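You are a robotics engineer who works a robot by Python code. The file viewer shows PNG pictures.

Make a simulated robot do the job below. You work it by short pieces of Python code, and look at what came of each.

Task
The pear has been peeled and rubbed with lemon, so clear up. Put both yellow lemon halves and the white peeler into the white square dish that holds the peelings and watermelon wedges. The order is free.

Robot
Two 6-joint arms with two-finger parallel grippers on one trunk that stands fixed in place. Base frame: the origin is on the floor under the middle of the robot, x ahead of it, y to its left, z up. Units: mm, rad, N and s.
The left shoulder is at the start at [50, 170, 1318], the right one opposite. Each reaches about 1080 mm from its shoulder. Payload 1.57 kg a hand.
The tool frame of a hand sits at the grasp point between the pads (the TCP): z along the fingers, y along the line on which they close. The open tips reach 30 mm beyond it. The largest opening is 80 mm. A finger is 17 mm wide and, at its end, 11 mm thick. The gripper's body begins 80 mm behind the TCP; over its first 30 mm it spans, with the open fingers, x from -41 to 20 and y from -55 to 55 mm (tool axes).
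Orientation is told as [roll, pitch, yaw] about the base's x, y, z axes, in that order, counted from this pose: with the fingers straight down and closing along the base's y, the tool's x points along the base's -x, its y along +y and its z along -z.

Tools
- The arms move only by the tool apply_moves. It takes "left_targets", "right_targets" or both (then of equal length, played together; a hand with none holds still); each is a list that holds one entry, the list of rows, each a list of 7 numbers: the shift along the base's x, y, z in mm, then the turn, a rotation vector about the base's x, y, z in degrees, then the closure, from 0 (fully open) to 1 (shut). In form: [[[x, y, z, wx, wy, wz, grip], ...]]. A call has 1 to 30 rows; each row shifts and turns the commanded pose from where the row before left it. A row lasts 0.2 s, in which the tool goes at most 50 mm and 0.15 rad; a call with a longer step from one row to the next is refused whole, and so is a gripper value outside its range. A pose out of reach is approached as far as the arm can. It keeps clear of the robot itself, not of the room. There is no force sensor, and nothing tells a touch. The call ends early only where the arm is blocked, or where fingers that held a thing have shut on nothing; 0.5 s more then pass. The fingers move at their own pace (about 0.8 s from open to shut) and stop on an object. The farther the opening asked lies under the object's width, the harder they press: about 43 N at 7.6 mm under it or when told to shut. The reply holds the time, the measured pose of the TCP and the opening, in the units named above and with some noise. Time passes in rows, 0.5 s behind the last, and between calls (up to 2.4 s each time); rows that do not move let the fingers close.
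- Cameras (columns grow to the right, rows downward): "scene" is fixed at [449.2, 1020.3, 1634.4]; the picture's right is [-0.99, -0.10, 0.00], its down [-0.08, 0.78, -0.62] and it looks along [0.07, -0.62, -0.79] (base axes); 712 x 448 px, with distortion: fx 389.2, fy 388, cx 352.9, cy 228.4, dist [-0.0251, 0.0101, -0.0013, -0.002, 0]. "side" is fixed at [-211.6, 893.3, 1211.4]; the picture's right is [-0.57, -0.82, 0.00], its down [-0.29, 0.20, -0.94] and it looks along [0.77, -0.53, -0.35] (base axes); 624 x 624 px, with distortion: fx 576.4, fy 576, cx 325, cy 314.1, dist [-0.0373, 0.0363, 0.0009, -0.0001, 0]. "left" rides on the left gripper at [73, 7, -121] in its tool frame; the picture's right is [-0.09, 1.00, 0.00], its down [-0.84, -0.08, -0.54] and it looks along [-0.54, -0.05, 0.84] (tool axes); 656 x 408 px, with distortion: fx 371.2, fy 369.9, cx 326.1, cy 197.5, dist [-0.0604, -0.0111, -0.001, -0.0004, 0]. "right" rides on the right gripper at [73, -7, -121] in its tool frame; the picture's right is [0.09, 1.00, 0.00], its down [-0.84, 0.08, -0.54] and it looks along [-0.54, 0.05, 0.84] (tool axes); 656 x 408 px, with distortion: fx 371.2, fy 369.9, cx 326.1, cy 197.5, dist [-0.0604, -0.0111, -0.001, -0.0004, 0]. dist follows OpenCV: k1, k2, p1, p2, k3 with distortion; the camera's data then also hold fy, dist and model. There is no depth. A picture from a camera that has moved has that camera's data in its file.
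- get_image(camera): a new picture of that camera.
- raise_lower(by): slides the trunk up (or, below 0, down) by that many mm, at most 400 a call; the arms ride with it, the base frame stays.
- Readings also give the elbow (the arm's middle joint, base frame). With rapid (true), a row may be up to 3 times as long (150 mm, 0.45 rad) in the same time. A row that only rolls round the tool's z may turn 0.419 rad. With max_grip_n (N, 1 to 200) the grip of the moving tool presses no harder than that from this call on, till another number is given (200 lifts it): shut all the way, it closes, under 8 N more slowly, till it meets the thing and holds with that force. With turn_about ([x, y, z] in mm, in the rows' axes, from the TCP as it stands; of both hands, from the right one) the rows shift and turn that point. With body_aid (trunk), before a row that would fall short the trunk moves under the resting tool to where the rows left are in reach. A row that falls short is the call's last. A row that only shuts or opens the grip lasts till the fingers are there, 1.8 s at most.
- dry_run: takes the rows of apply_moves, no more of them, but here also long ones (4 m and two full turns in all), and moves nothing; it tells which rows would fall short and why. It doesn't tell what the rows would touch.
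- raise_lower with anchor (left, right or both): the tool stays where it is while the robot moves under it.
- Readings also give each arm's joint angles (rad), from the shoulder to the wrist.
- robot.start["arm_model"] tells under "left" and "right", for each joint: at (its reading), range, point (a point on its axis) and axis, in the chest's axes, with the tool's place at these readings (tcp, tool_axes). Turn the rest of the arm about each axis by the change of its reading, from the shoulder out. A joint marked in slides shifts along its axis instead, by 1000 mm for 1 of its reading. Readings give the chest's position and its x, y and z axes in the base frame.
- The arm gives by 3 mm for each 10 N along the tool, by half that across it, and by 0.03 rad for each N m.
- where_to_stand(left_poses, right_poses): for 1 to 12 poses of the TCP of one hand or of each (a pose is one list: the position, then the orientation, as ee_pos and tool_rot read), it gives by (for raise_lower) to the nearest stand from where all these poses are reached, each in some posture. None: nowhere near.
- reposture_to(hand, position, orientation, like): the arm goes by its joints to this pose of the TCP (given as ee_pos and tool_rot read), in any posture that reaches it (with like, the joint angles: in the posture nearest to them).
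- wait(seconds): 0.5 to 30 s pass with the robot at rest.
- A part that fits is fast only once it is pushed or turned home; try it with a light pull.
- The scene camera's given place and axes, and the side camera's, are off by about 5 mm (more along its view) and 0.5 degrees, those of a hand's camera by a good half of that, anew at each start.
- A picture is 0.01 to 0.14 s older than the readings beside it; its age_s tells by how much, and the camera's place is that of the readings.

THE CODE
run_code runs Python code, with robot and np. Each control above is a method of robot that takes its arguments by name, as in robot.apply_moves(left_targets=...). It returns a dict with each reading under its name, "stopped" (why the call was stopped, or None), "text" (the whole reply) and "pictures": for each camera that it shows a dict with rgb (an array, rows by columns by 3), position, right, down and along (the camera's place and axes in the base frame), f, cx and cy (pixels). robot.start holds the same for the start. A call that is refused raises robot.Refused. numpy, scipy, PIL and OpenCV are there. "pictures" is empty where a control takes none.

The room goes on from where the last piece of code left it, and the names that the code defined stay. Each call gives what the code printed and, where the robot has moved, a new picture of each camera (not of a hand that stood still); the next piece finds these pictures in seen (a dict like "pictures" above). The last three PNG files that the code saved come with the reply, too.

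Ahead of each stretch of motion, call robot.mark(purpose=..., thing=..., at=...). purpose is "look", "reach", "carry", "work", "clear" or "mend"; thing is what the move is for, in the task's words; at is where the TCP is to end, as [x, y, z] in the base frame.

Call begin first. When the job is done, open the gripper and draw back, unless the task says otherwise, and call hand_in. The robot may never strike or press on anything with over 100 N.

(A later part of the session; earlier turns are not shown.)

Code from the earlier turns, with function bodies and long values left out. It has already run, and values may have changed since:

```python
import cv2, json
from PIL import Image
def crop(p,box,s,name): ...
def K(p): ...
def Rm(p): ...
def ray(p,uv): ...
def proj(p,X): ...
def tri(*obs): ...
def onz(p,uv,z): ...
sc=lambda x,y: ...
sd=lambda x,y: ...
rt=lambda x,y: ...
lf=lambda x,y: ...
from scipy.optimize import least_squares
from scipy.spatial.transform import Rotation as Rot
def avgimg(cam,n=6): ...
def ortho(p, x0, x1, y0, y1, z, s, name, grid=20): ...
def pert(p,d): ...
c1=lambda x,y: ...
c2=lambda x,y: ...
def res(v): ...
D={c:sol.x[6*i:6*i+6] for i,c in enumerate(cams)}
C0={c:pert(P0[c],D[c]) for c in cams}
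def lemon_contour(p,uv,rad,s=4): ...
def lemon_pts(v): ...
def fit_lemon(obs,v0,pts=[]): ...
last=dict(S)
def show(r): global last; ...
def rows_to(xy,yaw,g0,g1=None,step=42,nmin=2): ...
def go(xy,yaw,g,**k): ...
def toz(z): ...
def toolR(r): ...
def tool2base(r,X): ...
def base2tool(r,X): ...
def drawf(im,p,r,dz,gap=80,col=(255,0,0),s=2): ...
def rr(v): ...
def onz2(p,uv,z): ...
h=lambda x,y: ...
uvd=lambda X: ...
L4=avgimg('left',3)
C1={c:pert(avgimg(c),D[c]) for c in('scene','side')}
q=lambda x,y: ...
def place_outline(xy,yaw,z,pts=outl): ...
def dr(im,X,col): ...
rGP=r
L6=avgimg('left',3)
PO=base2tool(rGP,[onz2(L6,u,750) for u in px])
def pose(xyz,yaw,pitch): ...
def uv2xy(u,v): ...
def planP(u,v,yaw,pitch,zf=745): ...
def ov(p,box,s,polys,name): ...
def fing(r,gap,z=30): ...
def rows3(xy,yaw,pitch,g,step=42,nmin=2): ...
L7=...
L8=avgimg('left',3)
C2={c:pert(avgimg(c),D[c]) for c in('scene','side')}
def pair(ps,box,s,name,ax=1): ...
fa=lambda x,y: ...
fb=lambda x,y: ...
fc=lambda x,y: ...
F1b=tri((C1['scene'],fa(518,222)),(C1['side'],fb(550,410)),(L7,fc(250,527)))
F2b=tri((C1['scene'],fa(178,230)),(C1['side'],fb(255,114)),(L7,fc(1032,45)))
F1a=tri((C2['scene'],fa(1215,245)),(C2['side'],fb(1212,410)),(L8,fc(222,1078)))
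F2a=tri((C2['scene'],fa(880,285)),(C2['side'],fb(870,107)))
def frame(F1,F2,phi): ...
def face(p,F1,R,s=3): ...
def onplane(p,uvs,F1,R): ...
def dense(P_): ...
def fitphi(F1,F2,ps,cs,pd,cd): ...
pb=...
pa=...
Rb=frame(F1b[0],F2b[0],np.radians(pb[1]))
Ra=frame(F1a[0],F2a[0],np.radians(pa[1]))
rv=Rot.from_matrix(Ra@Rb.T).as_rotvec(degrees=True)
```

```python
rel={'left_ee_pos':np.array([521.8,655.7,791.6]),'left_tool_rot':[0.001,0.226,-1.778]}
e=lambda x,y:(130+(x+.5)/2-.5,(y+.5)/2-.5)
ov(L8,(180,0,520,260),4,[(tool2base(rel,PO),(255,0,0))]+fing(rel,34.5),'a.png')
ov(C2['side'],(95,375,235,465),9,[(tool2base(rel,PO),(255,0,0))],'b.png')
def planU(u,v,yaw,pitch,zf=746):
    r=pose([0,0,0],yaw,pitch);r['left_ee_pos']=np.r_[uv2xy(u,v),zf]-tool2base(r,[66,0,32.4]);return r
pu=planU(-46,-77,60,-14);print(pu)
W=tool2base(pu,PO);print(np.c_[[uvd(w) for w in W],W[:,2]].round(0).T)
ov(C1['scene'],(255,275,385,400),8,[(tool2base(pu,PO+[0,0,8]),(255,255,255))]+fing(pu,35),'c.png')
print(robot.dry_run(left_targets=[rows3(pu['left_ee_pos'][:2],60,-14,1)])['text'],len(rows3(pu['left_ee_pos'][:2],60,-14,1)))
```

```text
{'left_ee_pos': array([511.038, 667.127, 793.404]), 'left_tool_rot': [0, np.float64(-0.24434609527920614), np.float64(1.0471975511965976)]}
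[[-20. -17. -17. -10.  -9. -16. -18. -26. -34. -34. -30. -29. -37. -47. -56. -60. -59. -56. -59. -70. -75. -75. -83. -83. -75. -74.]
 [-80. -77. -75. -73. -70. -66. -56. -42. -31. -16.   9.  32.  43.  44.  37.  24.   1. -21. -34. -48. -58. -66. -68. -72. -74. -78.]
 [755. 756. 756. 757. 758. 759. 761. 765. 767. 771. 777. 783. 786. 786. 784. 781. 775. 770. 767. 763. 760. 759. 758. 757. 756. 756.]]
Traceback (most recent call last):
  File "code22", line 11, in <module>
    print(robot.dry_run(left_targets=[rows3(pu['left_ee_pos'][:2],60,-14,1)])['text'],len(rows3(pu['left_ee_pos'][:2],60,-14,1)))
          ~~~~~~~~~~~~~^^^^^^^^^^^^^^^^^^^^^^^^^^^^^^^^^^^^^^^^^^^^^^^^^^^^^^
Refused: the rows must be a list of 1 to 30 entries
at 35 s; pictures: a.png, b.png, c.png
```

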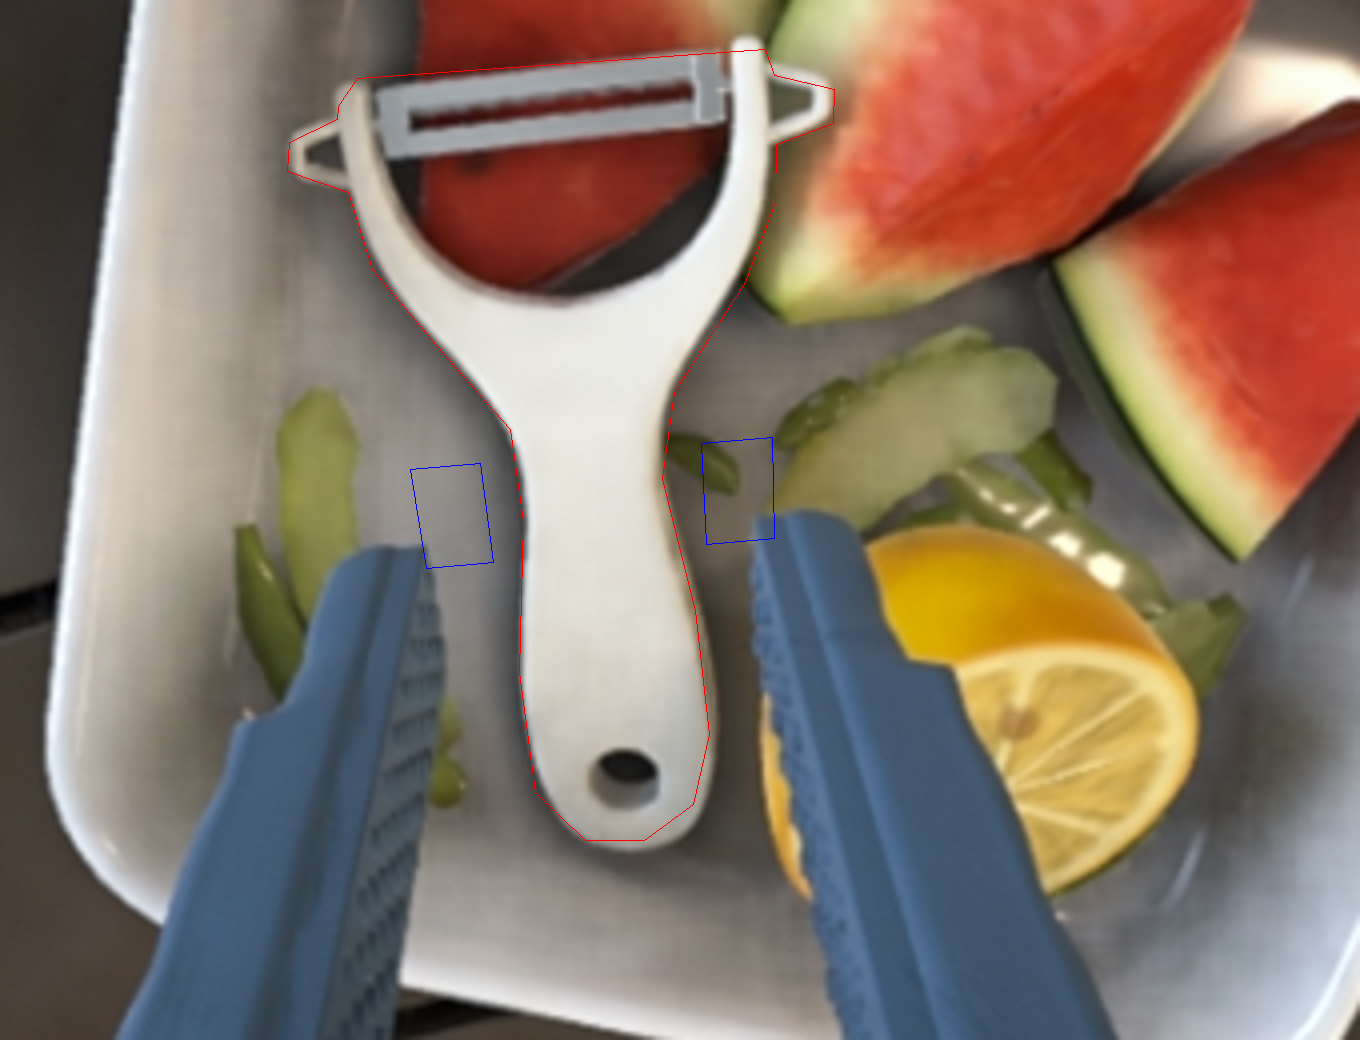

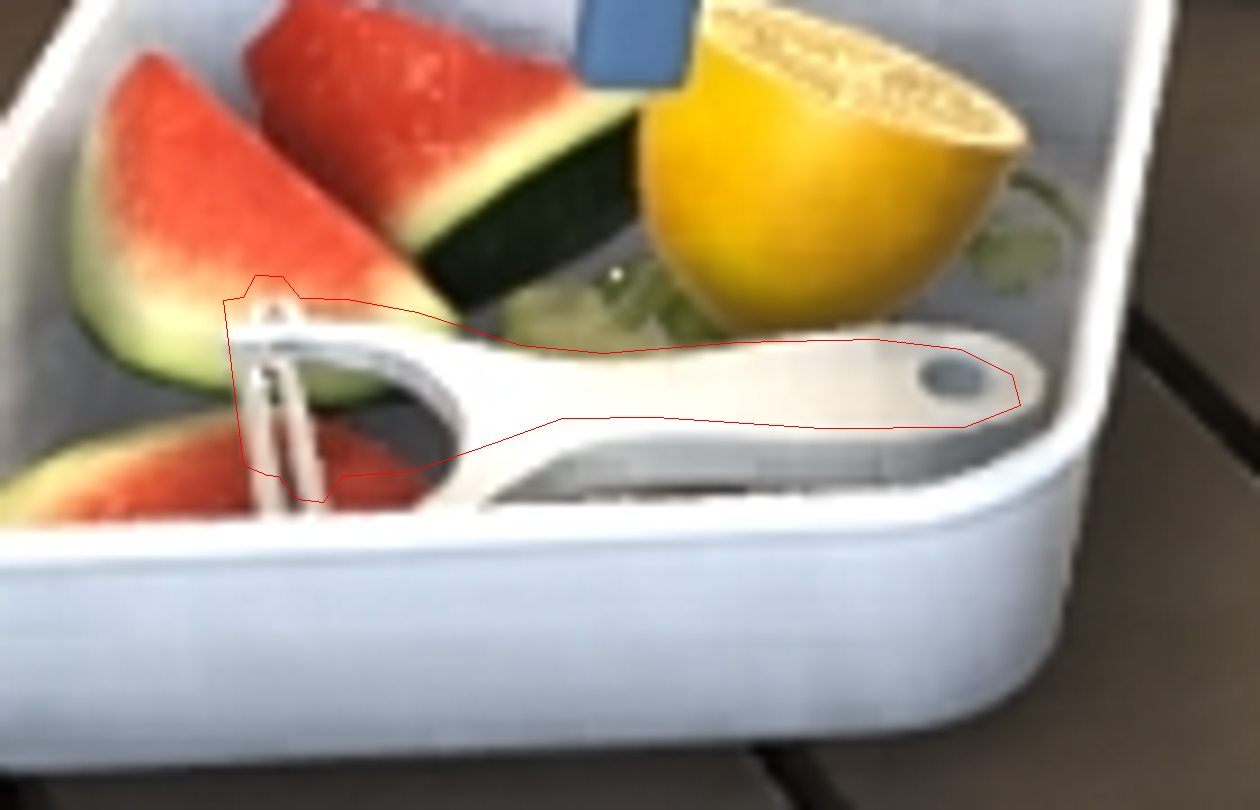

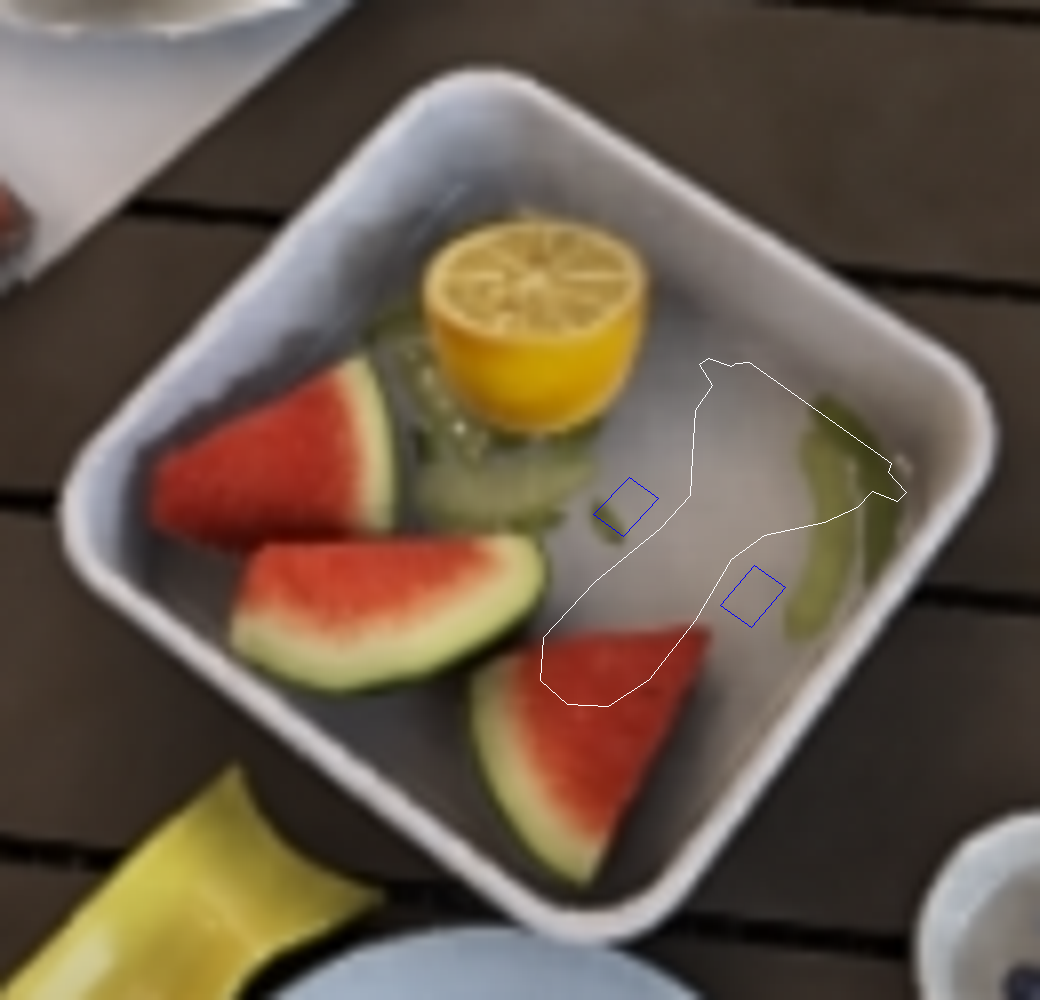

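```python
robot.mark(purpose='mend',thing='white peeler',at=[522,656,790])
toz(790)
show(robot.apply_moves(left_targets=[[[0,0,0,0,0,0,1]]],max_grip_n=15))
if 20<last['left_finger_gap']<31:
    robot.mark(purpose='mend',thing='white peeler',at=[522,656,868])
    toz(868)
C3={c:pert(avgimg(c),D[c]) for c in('scene','side')};L9=avgimg('left',3);r9=last
pair([C1['side'],C3['side']],(95,370,165,440),10,'b.png')
```

```text
t 36.7 pos [521.4, 656.1, 790.7] rot [0.002, 0.226, -1.778] gap 34.5 stopped None
t 38.6 pos [521.8, 655.9, 790.3] rot [-0.002, 0.227, -1.777] gap 26.6 stopped None
t 40.0 pos [521.5, 656.5, 866.8] rot [-0.002, 0.227, -1.777] gap 26.6 stopped None
at 40 s; pictures: scene, left, side, b.png
```

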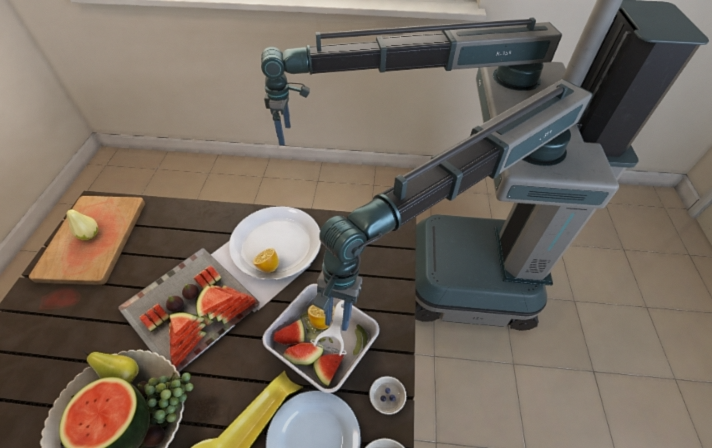

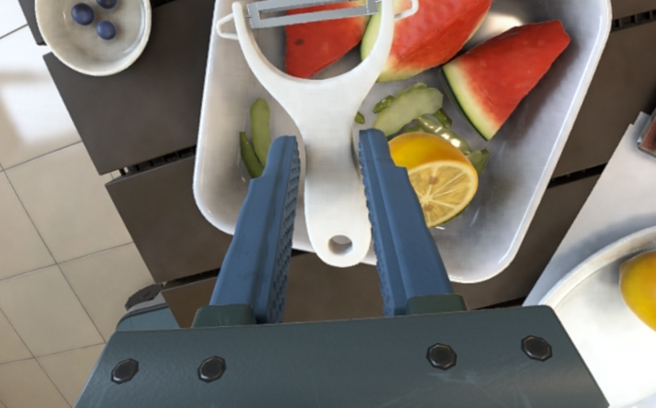

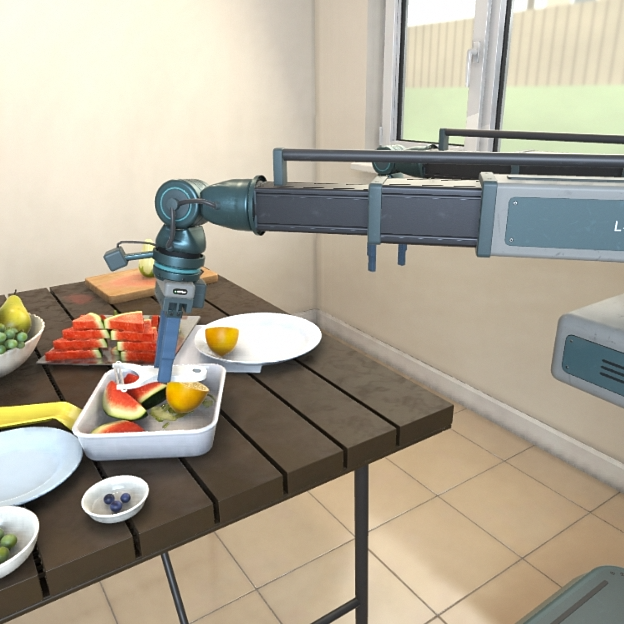

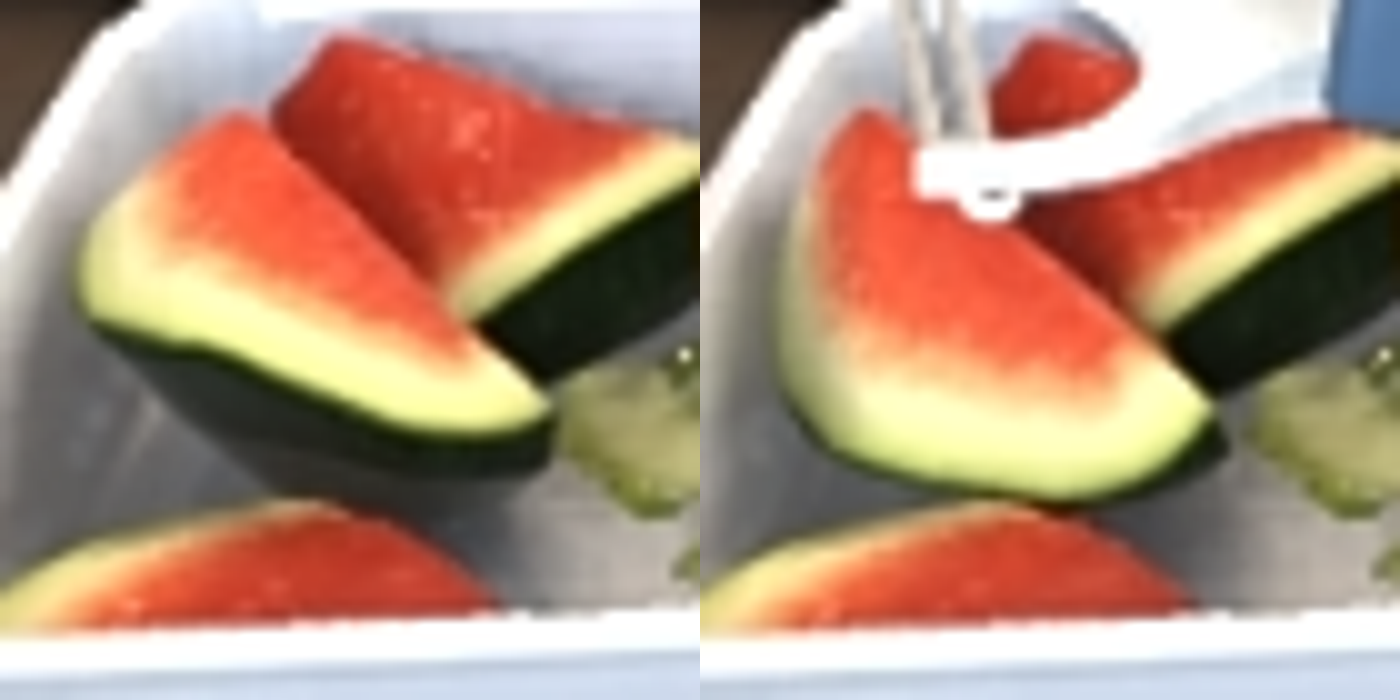

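```python
def gridpair(ps,box,s,name,ax=1):
    ims=[]
    for p in ps:
        im=np.array(Image.fromarray(p['rgb']).crop(box).resize(((box[2]-box[0])*s,(box[3]-box[1])*s),Image.LANCZOS))
        ims.append((255*(im/255.)**.75).astype(np.uint8))
    Image.fromarray(np.concatenate(ims,ax)).save(name)
gridpair([C1['scene'],C3['scene']],(278,335,330,370),16,'a.png',0)
gridpair([C1['side'],C3['side']],(100,378,154,424),14,'b.png',1)
gridpair([L9],(330,0,560,120),6,'c.png',1)
```

```text
at 40 s; pictures: a.png, b.png, c.png
```

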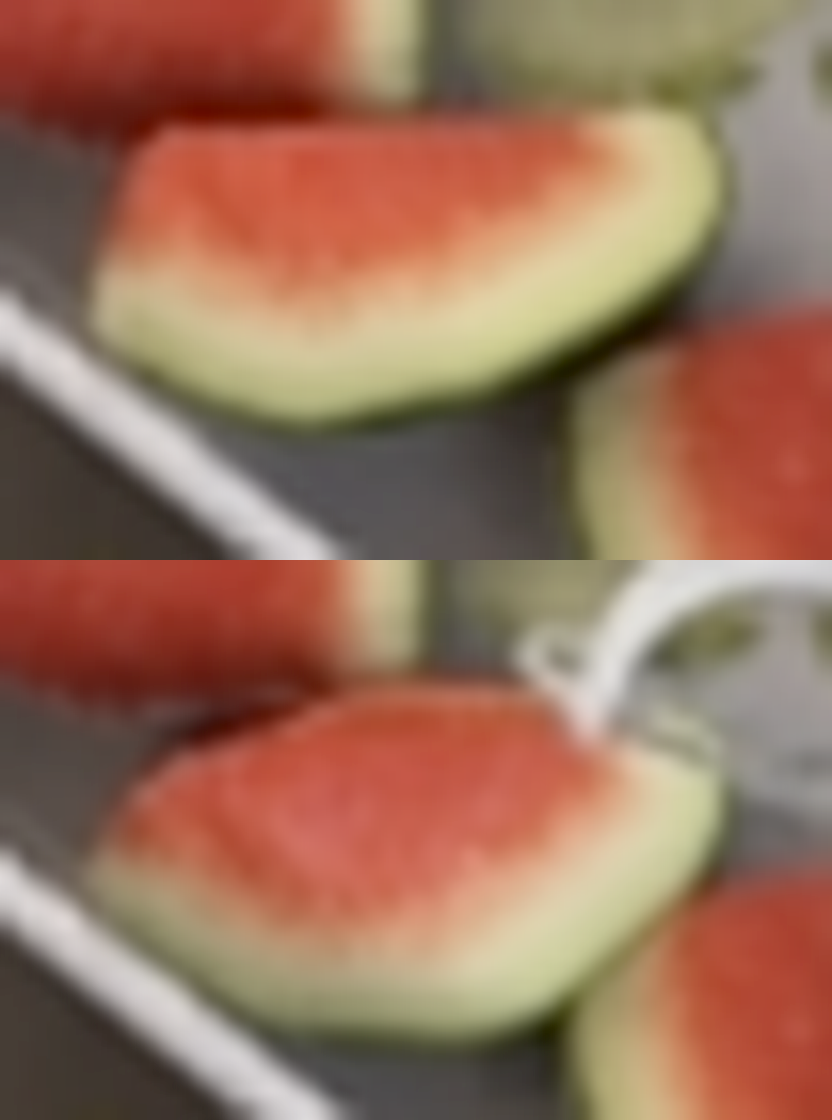

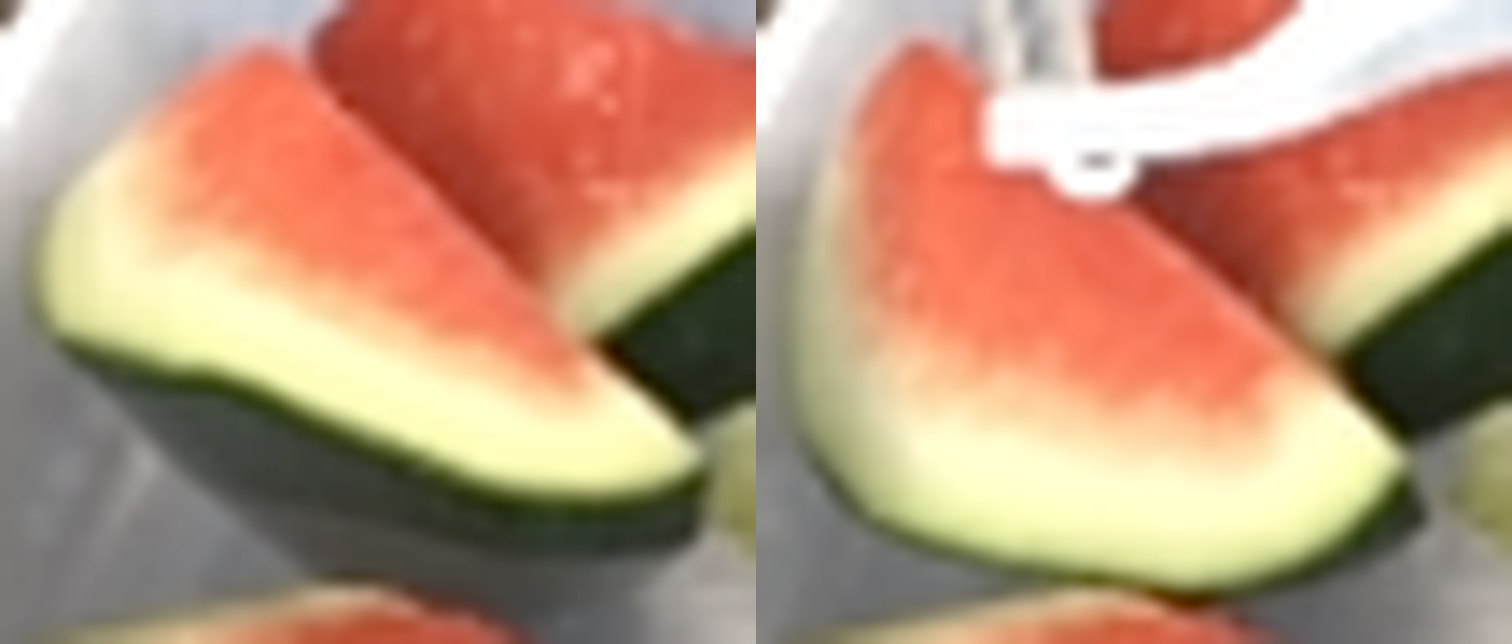

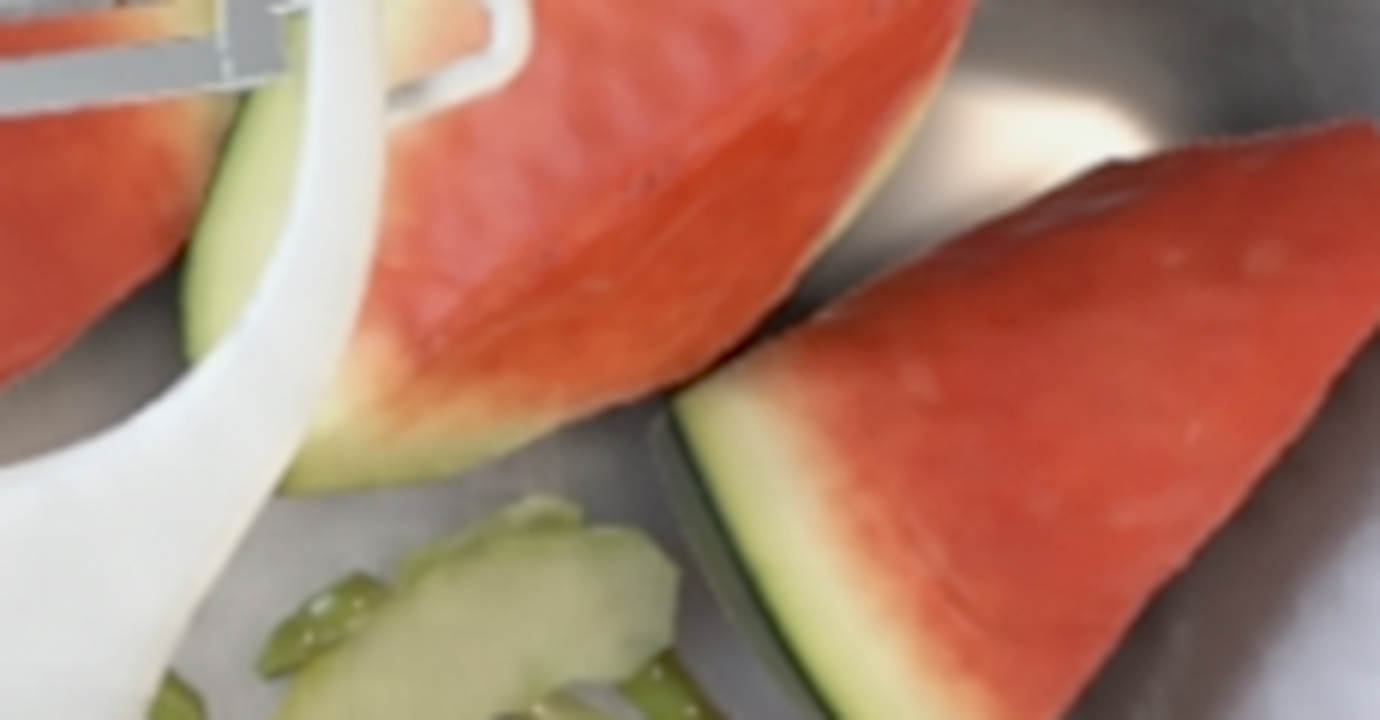

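```python
ga=lambda x,y:(278+(x+.5)/16-.5,335+(y%560+.5)/16-.5)
gb=lambda x,y:(100+(x%756+.5)/14-.5,378+(y+.5)/14-.5)
gc=lambda x,y:(330+(x+.5)/6-.5,(y+.5)/6-.5)
bs=[ga(*x) for x in[(690,118),(722,170),(716,230),(670,285),(580,340),(480,392),(400,408),(310,422),(235,410),(160,372),(95,330)]]
bd=[gb(*x) for x in[(700,462),(650,488),(570,498),(480,485),(400,450),(300,402),(210,370),(140,368),(60,338)]]
as_=[ga(*x) for x in[(718,745),(726,805),(690,875),(630,940),(560,1005),(480,1040),(380,1038),(280,1025),(220,995),(150,935),(88,880)]]
ad=[gb(*x) for x in[(1405,465),(1360,525),(1290,575),(1190,592),(1100,578),(980,555),(875,512),(830,470),(800,410)]]
al=[gc(*x) for x in[(240,105),(205,190),(184,270),(190,350)]]
bl=[fc(*x) for x in[(255,105),(200,205),(162,300),(162,345)]]
def pd2(pts,poly):
    pts=np.array(pts)[:,None];a=poly[:-1][None];b=poly[1:][None];t=np.clip(((pts-a)*(b-a)).sum(2)/((b-a)**2).sum(2),0,1)
    return np.linalg.norm(pts-a-t[...,None]*(b-a),axis=2).min(1)
E0=np.array([F1b[0]+Rb[:,:2]@x for x in onplane(C1['scene'],bs,F1b[0],Rb)]);cw=np.array([598,700,772.])
def Tr(t,X): return Rot.from_rotvec(t[3:]).apply(X-cw)+cw+t[:3]
def rw(v):
    t=v[:6];F2=v[6:9];E=v[9:].reshape(-1,3);Ea=Tr(t,E)
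    r=[(proj(C1['scene'],E)-bs).ravel()*1.5,pd2(bd,proj(C1['side'],E)),pd2(bl,proj(L7,E))*.4,pd2(as_,proj(C3['scene'],Ea))*1.5,pd2(ad,proj(C3['side'],Ea)),pd2(al,proj(L9,Ea))*.4]
    r+=[proj(C1['side'],E[0])[0]-bd[0],proj(C3['side'],Ea[0])[0]-ad[0],.4*(proj(L7,E[0])[0]-fc(250,527)),.4*(proj(L8,Ea[0])[0]-fc(222,1078)),proj(C3['scene'],Ea[-1])[0]-as_[-1]]
    r+=[proj(C1['scene'],F2)[0]-ga(160,130),proj(C1['side'],F2)[0]-gb(280,48),.4*(proj(L7,F2)[0]-fc(1032,45)),proj(C3['side'],Tr(t,F2))[0]-gb(920,42),.5*(proj(C3['scene'],Tr(t,F2))[0]-ga(175,765))]
    r+=[.15*np.diff(E,2,axis=0)[:,2]]
    return np.concatenate(r)
s=least_squares(rw,np.r_[0,5,0,np.radians(rv),F2b[0],E0.ravel()],x_scale='jac',loss='soft_l1');tW=s.x[:6];EW=s.x[9:].reshape(-1,3);FW=s.x[6:9]
print(s.cost,tW[:3],np.degrees(tW[3:]),np.degrees(np.linalg.norm(tW[3:])))
print(np.c_[np.r_[EW,[FW]],Tr(tW,np.r_[EW,[FW]])].round(0))
print('w3 corner',tri((L7,fc(628,395)),(C1['scene'],ga(420,100)),(C1['side'],gb(595,350))))
print('w3 far',tri((L9,gc(1120,160)),(C3['scene'],ga(100,700))))
```

```text
6.500532917344478 [-0.638  2.825  0.058] [-27.752 -13.709  -6.715] 31.673308856701123
[[561. 675. 767. 558. 680. 769.]
 [554. 684. 768. 553. 689. 765.]
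 [554. 694. 772. 554. 700. 763.]
 [559. 704. 778. 559. 711. 765.]
 [569. 716. 785. 570. 724. 769.]
 [581. 725. 786. 583. 732. 768.]
 [592. 727. 783. 594. 732. 768.]
 [605. 730. 779. 607. 732. 767.]
 [616. 728. 776. 619. 729. 768.]
 [628. 723. 775. 629. 723. 771.]
 [638. 718. 774. 639. 717. 776.]
 [631. 697. 794. 624. 709. 801.]]
w3 corner (array([600.6, 675.3, 761.9]), [2.2, 0.5, 2.2])
w3 far (array([644.9, 688.5, 768.2]), [0.2, 0.2])
at 40 s; pictures: none, as the robot has not moved
```

```python
print('hole in dish',tri((L8,(180+623.5/4-.5,780.5/4-.5)),(C2['side'],(95+952.5/9-.5,375+378.5/9-.5))))
ov(C3['side'],(100,345,220,405),11,[(tool2base(r9,PO),(255,0,0))]+fing(r9,26.6),'a.png')
ov(L9,(180,0,460,290),4,[(tool2base(r9,PO),(255,0,0))],'b.png')
def rsq(cx,cy,a,hu,hv,r,z,n=12):
    pts=[]
    for k,(su,sv) in enumerate([(1,1),(-1,1),(-1,-1),(1,-1)]):
        for t in np.linspace(k*np.pi/2,(k+1)*np.pi/2,n): pts.append([su*(hu-r)+r*np.cos(t),sv*(hv-r)+r*np.sin(t)])
    pts.append(pts[0]);return place_outline([cx,cy],a,z,np.array(pts))
rimobs=[(L8,[e(*x) for x in[(165,20),(145,190),(124,370),(140,430),(310,496),(500,533),(700,568),(770,525),(845,365),(920,185),(968,40)]]),
(C0['scene'],[sc(*x) for x in[(523,467),(680,556),(848,695),(740,860),(600,1015),(430,900),(262,755),(380,592)]]),(C0['side'],[sd(*x) for x in[(420,296),(664,325),(120,435),(47,558)]])]
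s=least_squares(lambda v:np.concatenate([pd2(l,proj(p,rsq(*v))) for p,l in rimobs]),[560,663,-29,104,100,25,790],x_scale='jac');print('rim',s.x,np.std(s.fun));RIM=s.x
```

```text
hole in dish (array([513.6, 613.9, 758.5]), [1.0, 1.0])
rim [561.352 662.476 -29.663 107.435  98.465  31.43  785.769] 0.5491725062994489
at 40 s; pictures: a.png, b.png
```

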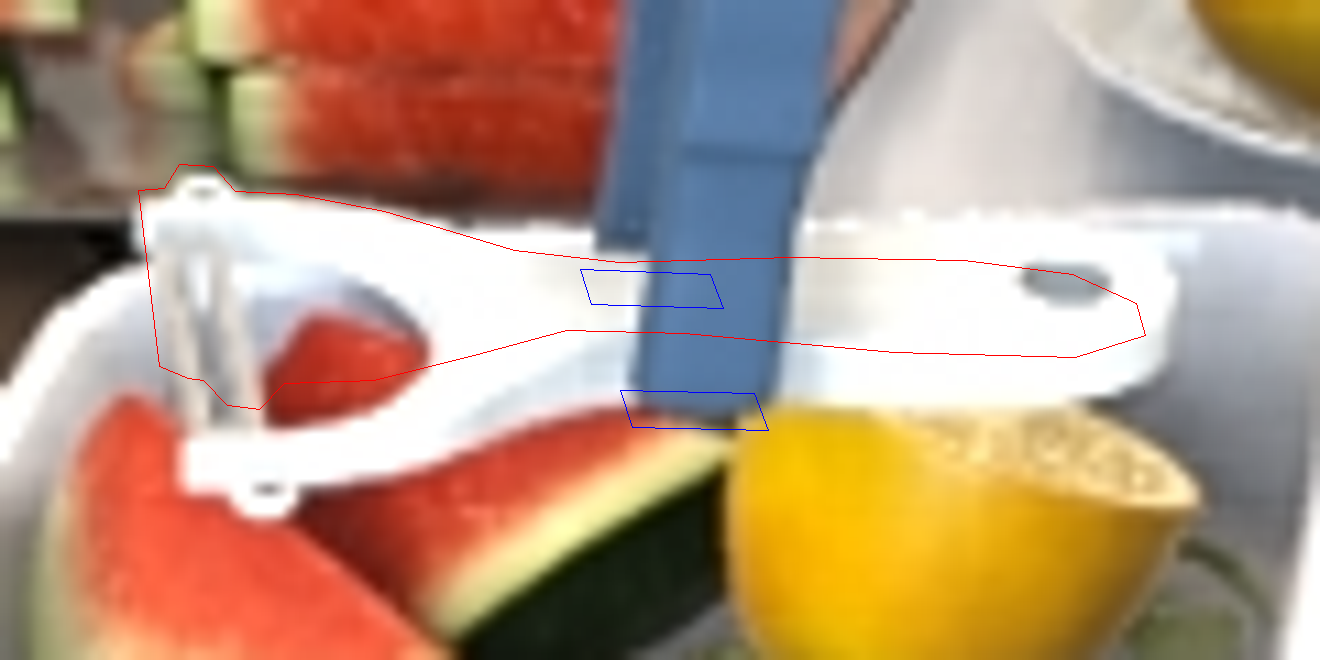

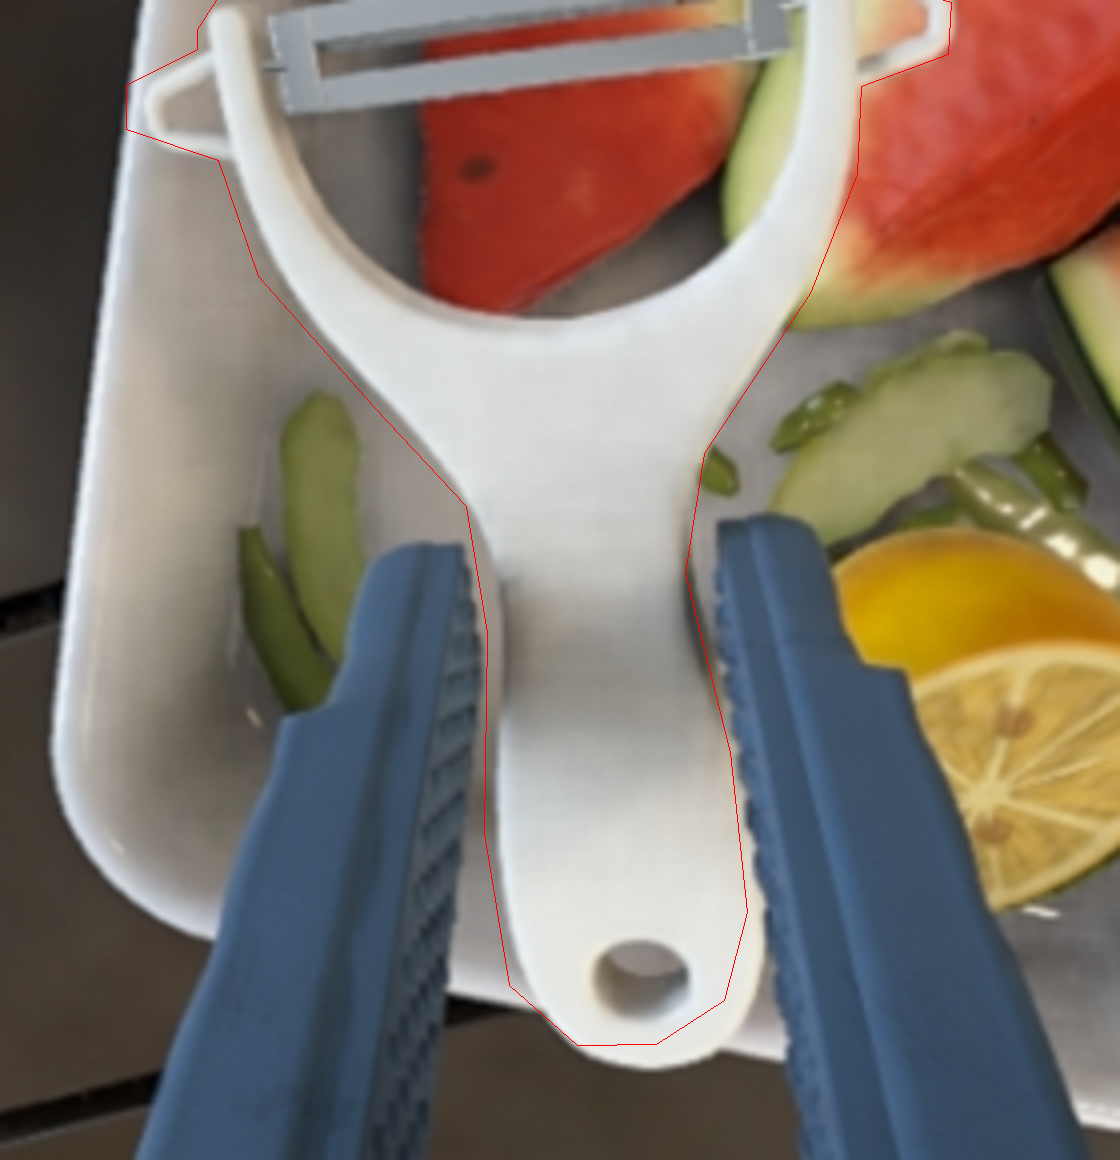

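```python
f0=base2tool(rGP,[onz2(L6,(337.5,243),750.1),onz2(L6,(211,27),746.4),onz2(L6,(421,8),746.4),onz2(L6,(320,84),750.5)])
ha=lambda x,y:(100+(x+.5)/11-.5,345+(y+.5)/11-.5);hb=lambda x,y:(180+(x+.5)/4-.5,(y+.5)/4-.5)
oS=np.array([ha(1066,283),ha(268,512),ha(203,180),ha(428,335)])+[-1,1];oL=np.array([hb(642,978),hb(145,108),hb(952,15),hb(555,330)])
def Tp(t,X): return Rot.from_rotvec(t[3:]).apply(np.array(X)-[0,0,27])+[0,0,27]+t[:3]
s=least_squares(lambda t:np.r_[(proj(C3['side'],tool2base(r9,Tp(t,f0)))-oS).ravel(),(proj(L9,tool2base(r9,Tp(t,f0)))-oL).ravel()],np.zeros(6),x_scale='jac');tP=s.x
print(tP[:3],np.degrees(tP[3:]),np.std(s.fun))
def handfor(pp):
    # pp: pose of the hand if the peeler sat as at first; returns the real hand pose
    Rw=toolR(pp);Rp=Rot.from_rotvec(tP[3:]).as_matrix();Rh=Rw@Rp.T
    pos=pp['left_ee_pos']-Rh@Tp(tP,[0,0,0])
    return {'left_ee_pos':pos,'left_tool_rot':Rot.from_matrix(Rh@np.diag([-1,1,-1.])).as_euler('xyz')}
pu=planU(-46,-75,62,-11,zf=747);hu=handfor(pu);print(hu['left_ee_pos'],np.degrees(hu['left_tool_rot']))
for f,_ in fing(hu,36)+fing(hu,44,-10): print([(*uvd(x),round(x[2])) for x in f])
def rows4(xy,e1,g,step=42,nmin=2,wmax=8.3):
    p=np.array(last['left_ee_pos']);d=np.array(xy)-p[:2];e0=np.degrees(last['left_tool_rot']);e1=np.array(e1,float)
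    for n in range(nmin,31):
        w=np.minimum(1,np.minimum(np.arange(1,n+1),np.arange(n,0,-1))/3);s=np.r_[0,np.cumsum(w)/w.sum()]
        Rs=[Rot.from_euler('xyz',e0+(e1-e0)*k,degrees=True) for k in s];zs=[220*(1-R.as_matrix()[2,2]) for R in Rs]
        rows=np.array([[*(d*(s[i+1]-s[i])),zs[i+1]-zs[i],*(Rs[i+1]*Rs[i].inv()).as_rotvec(degrees=True),g] for i in range(n)])
        if np.linalg.norm(rows[:,:3],axis=1).max()<=step and np.linalg.norm(rows[:,3:6],axis=1).max()<=wmax: return rows.tolist()
rw_=rows4(hu['left_ee_pos'][:2],np.degrees(hu['left_tool_rot']),1);print(len(rw_),robot.dry_run(left_targets=[rw_])['text'])
ov(C1['scene'],(255,275,385,400),8,[(tool2base(hu,Tp(tP,PO+[0,0,8])),(255,255,255))]+fing(hu,36),'a.png')
ov(L8,(150,0,560,300),3,[(tool2base(hu,Tp(tP,PO+[0,0,8])),(0,255,255))]+fing(hu,36),'b.png')
ov(L4,(0,0,460,230),3,[(tool2base(hu,Tp(tP,PO+[0,0,8])),(0,255,255))],'c.png')
```

```text
[-0.569  1.302  1.076] [-6.681 -3.874 -1.555] 1.0879733234099975
[510.214 673.862 792.647] [-6.4   -7.221 60.21 ]
[(np.float64(-27.8), np.float64(-20.5), 764), (np.float64(-16.9), np.float64(-20.9), 765), (np.float64(-16.7), np.float64(-4.0), 767), (np.float64(-27.6), np.float64(-3.7), 766)]
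[(np.float64(-63.6), np.float64(-19.5), 760), (np.float64(-74.5), np.float64(-19.2), 759), (np.float64(-74.3), np.float64(-2.4), 761), (np.float64(-63.4), np.float64(-2.7), 762)]
[(np.float64(-28.4), np.float64(-25.6), 804), (np.float64(-17.5), np.float64(-25.9), 805), (np.float64(-17.2), np.float64(-9.0), 807), (np.float64(-28.2), np.float64(-8.7), 806)]
[(np.float64(-72.1), np.float64(-24.4), 799), (np.float64(-83.0), np.float64(-24.1), 798), (np.float64(-82.8), np.float64(-7.2), 800), (np.float64(-71.9), np.float64(-7.5), 801)]
22 every row is in reach
at 40 s; pictures: scene, side, a.png, b.png, c.png
```

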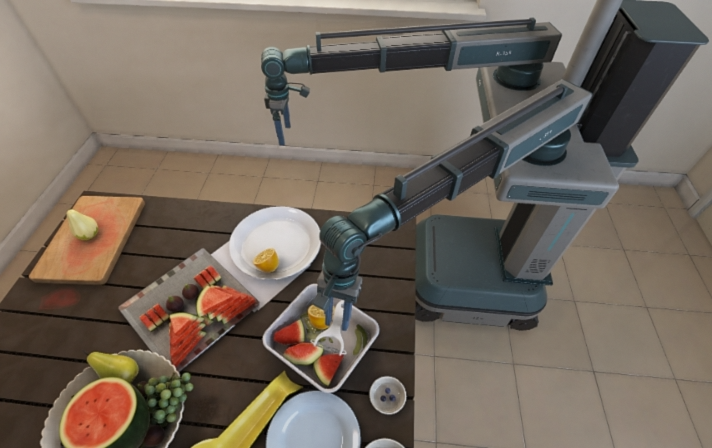

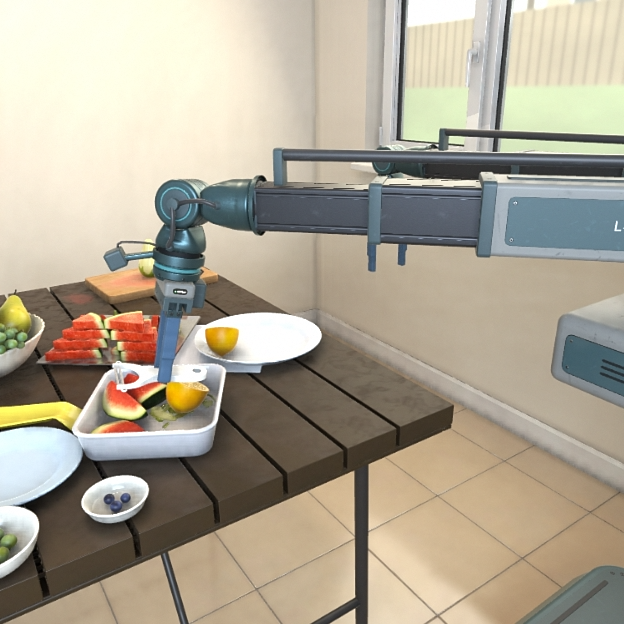

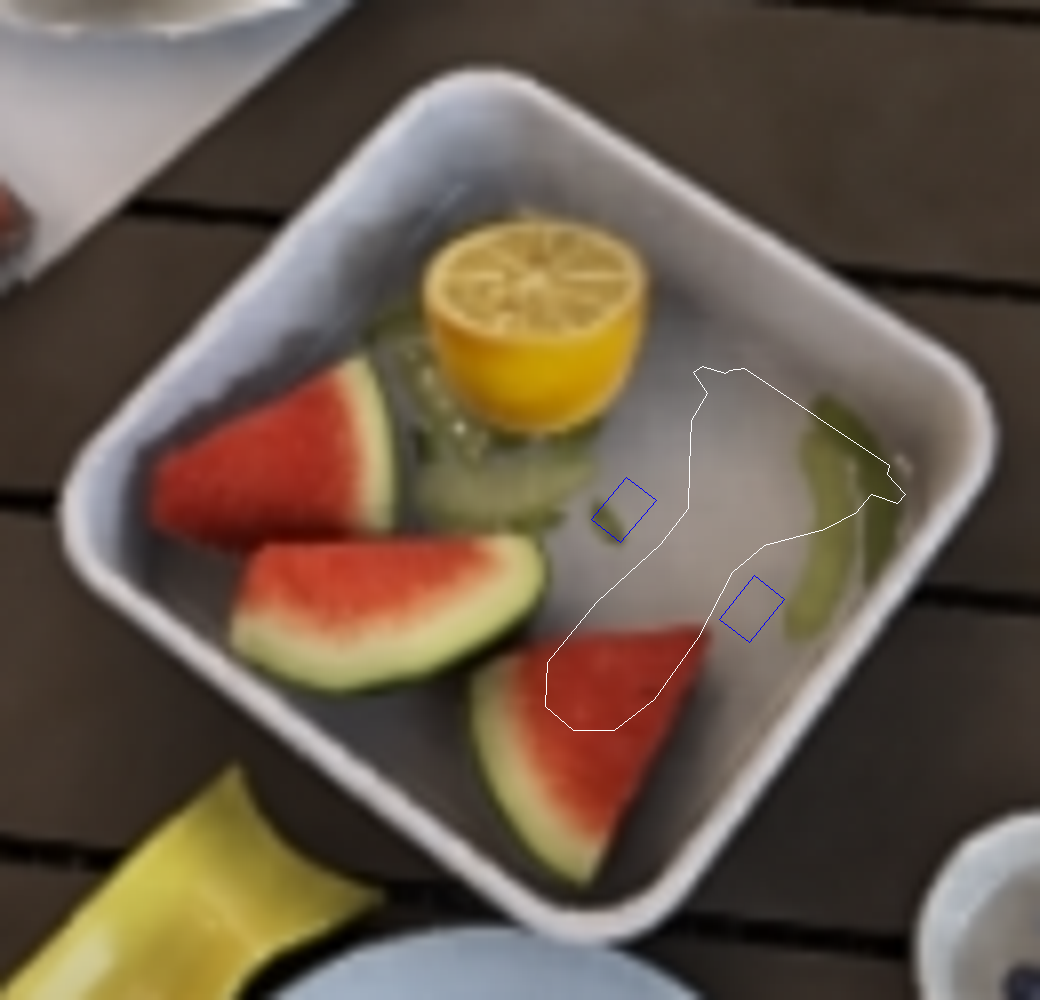

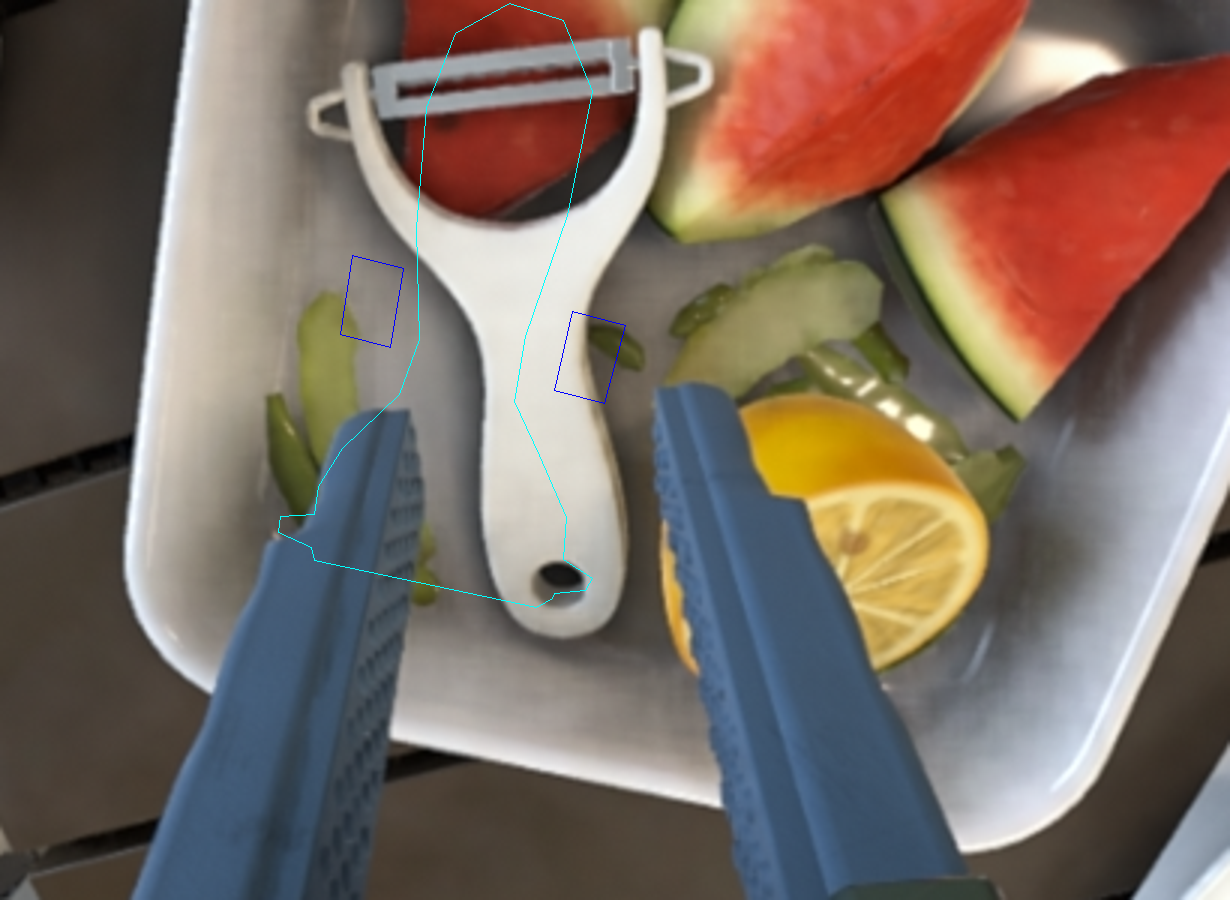

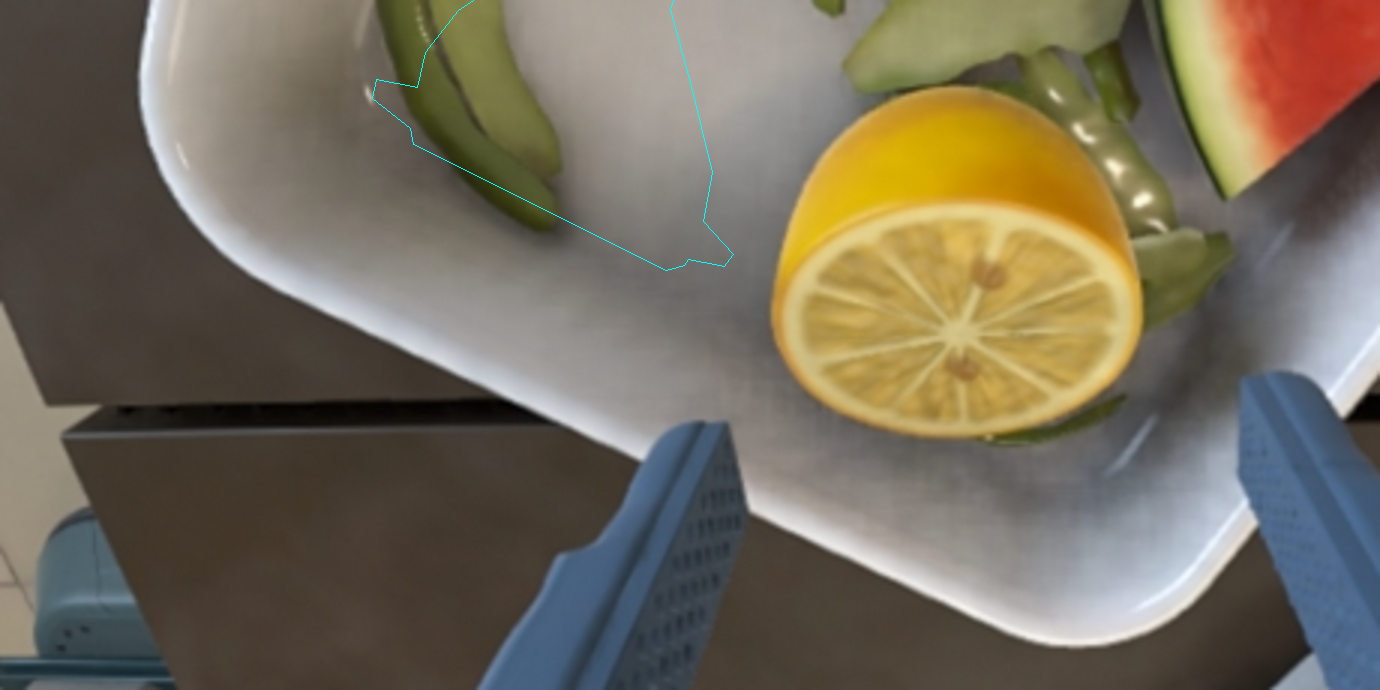

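```python
pu=planU(-44.5,-75,62.5,-11,zf=748.5);hu=handfor(pu);th=hu['left_ee_pos']
robot.mark(purpose='mend',thing='white peeler',at=[float(x) for x in th.round()])
show(robot.apply_moves(left_targets=[rows4(th[:2],np.degrees(hu['left_tool_rot']),1)]))
L10=avgimg('left',3);r10=last
ov(L10,(0,0,656,408),2,[(tool2base(last,Tp(tP,PO)),(255,0,0)),(tool2base(hu,Tp(tP,PO+[0,0,8])),(0,255,255))]+fing(hu,36),'a.png')
print(th)
```

```text
t 45.6 pos [511.0, 673.1, 864.9] rot [-0.107, -0.125, 1.061] gap 26.6 stopped None
[511.057 673.362 794.147]
at 46 s; pictures: scene, left, side, a.png
```

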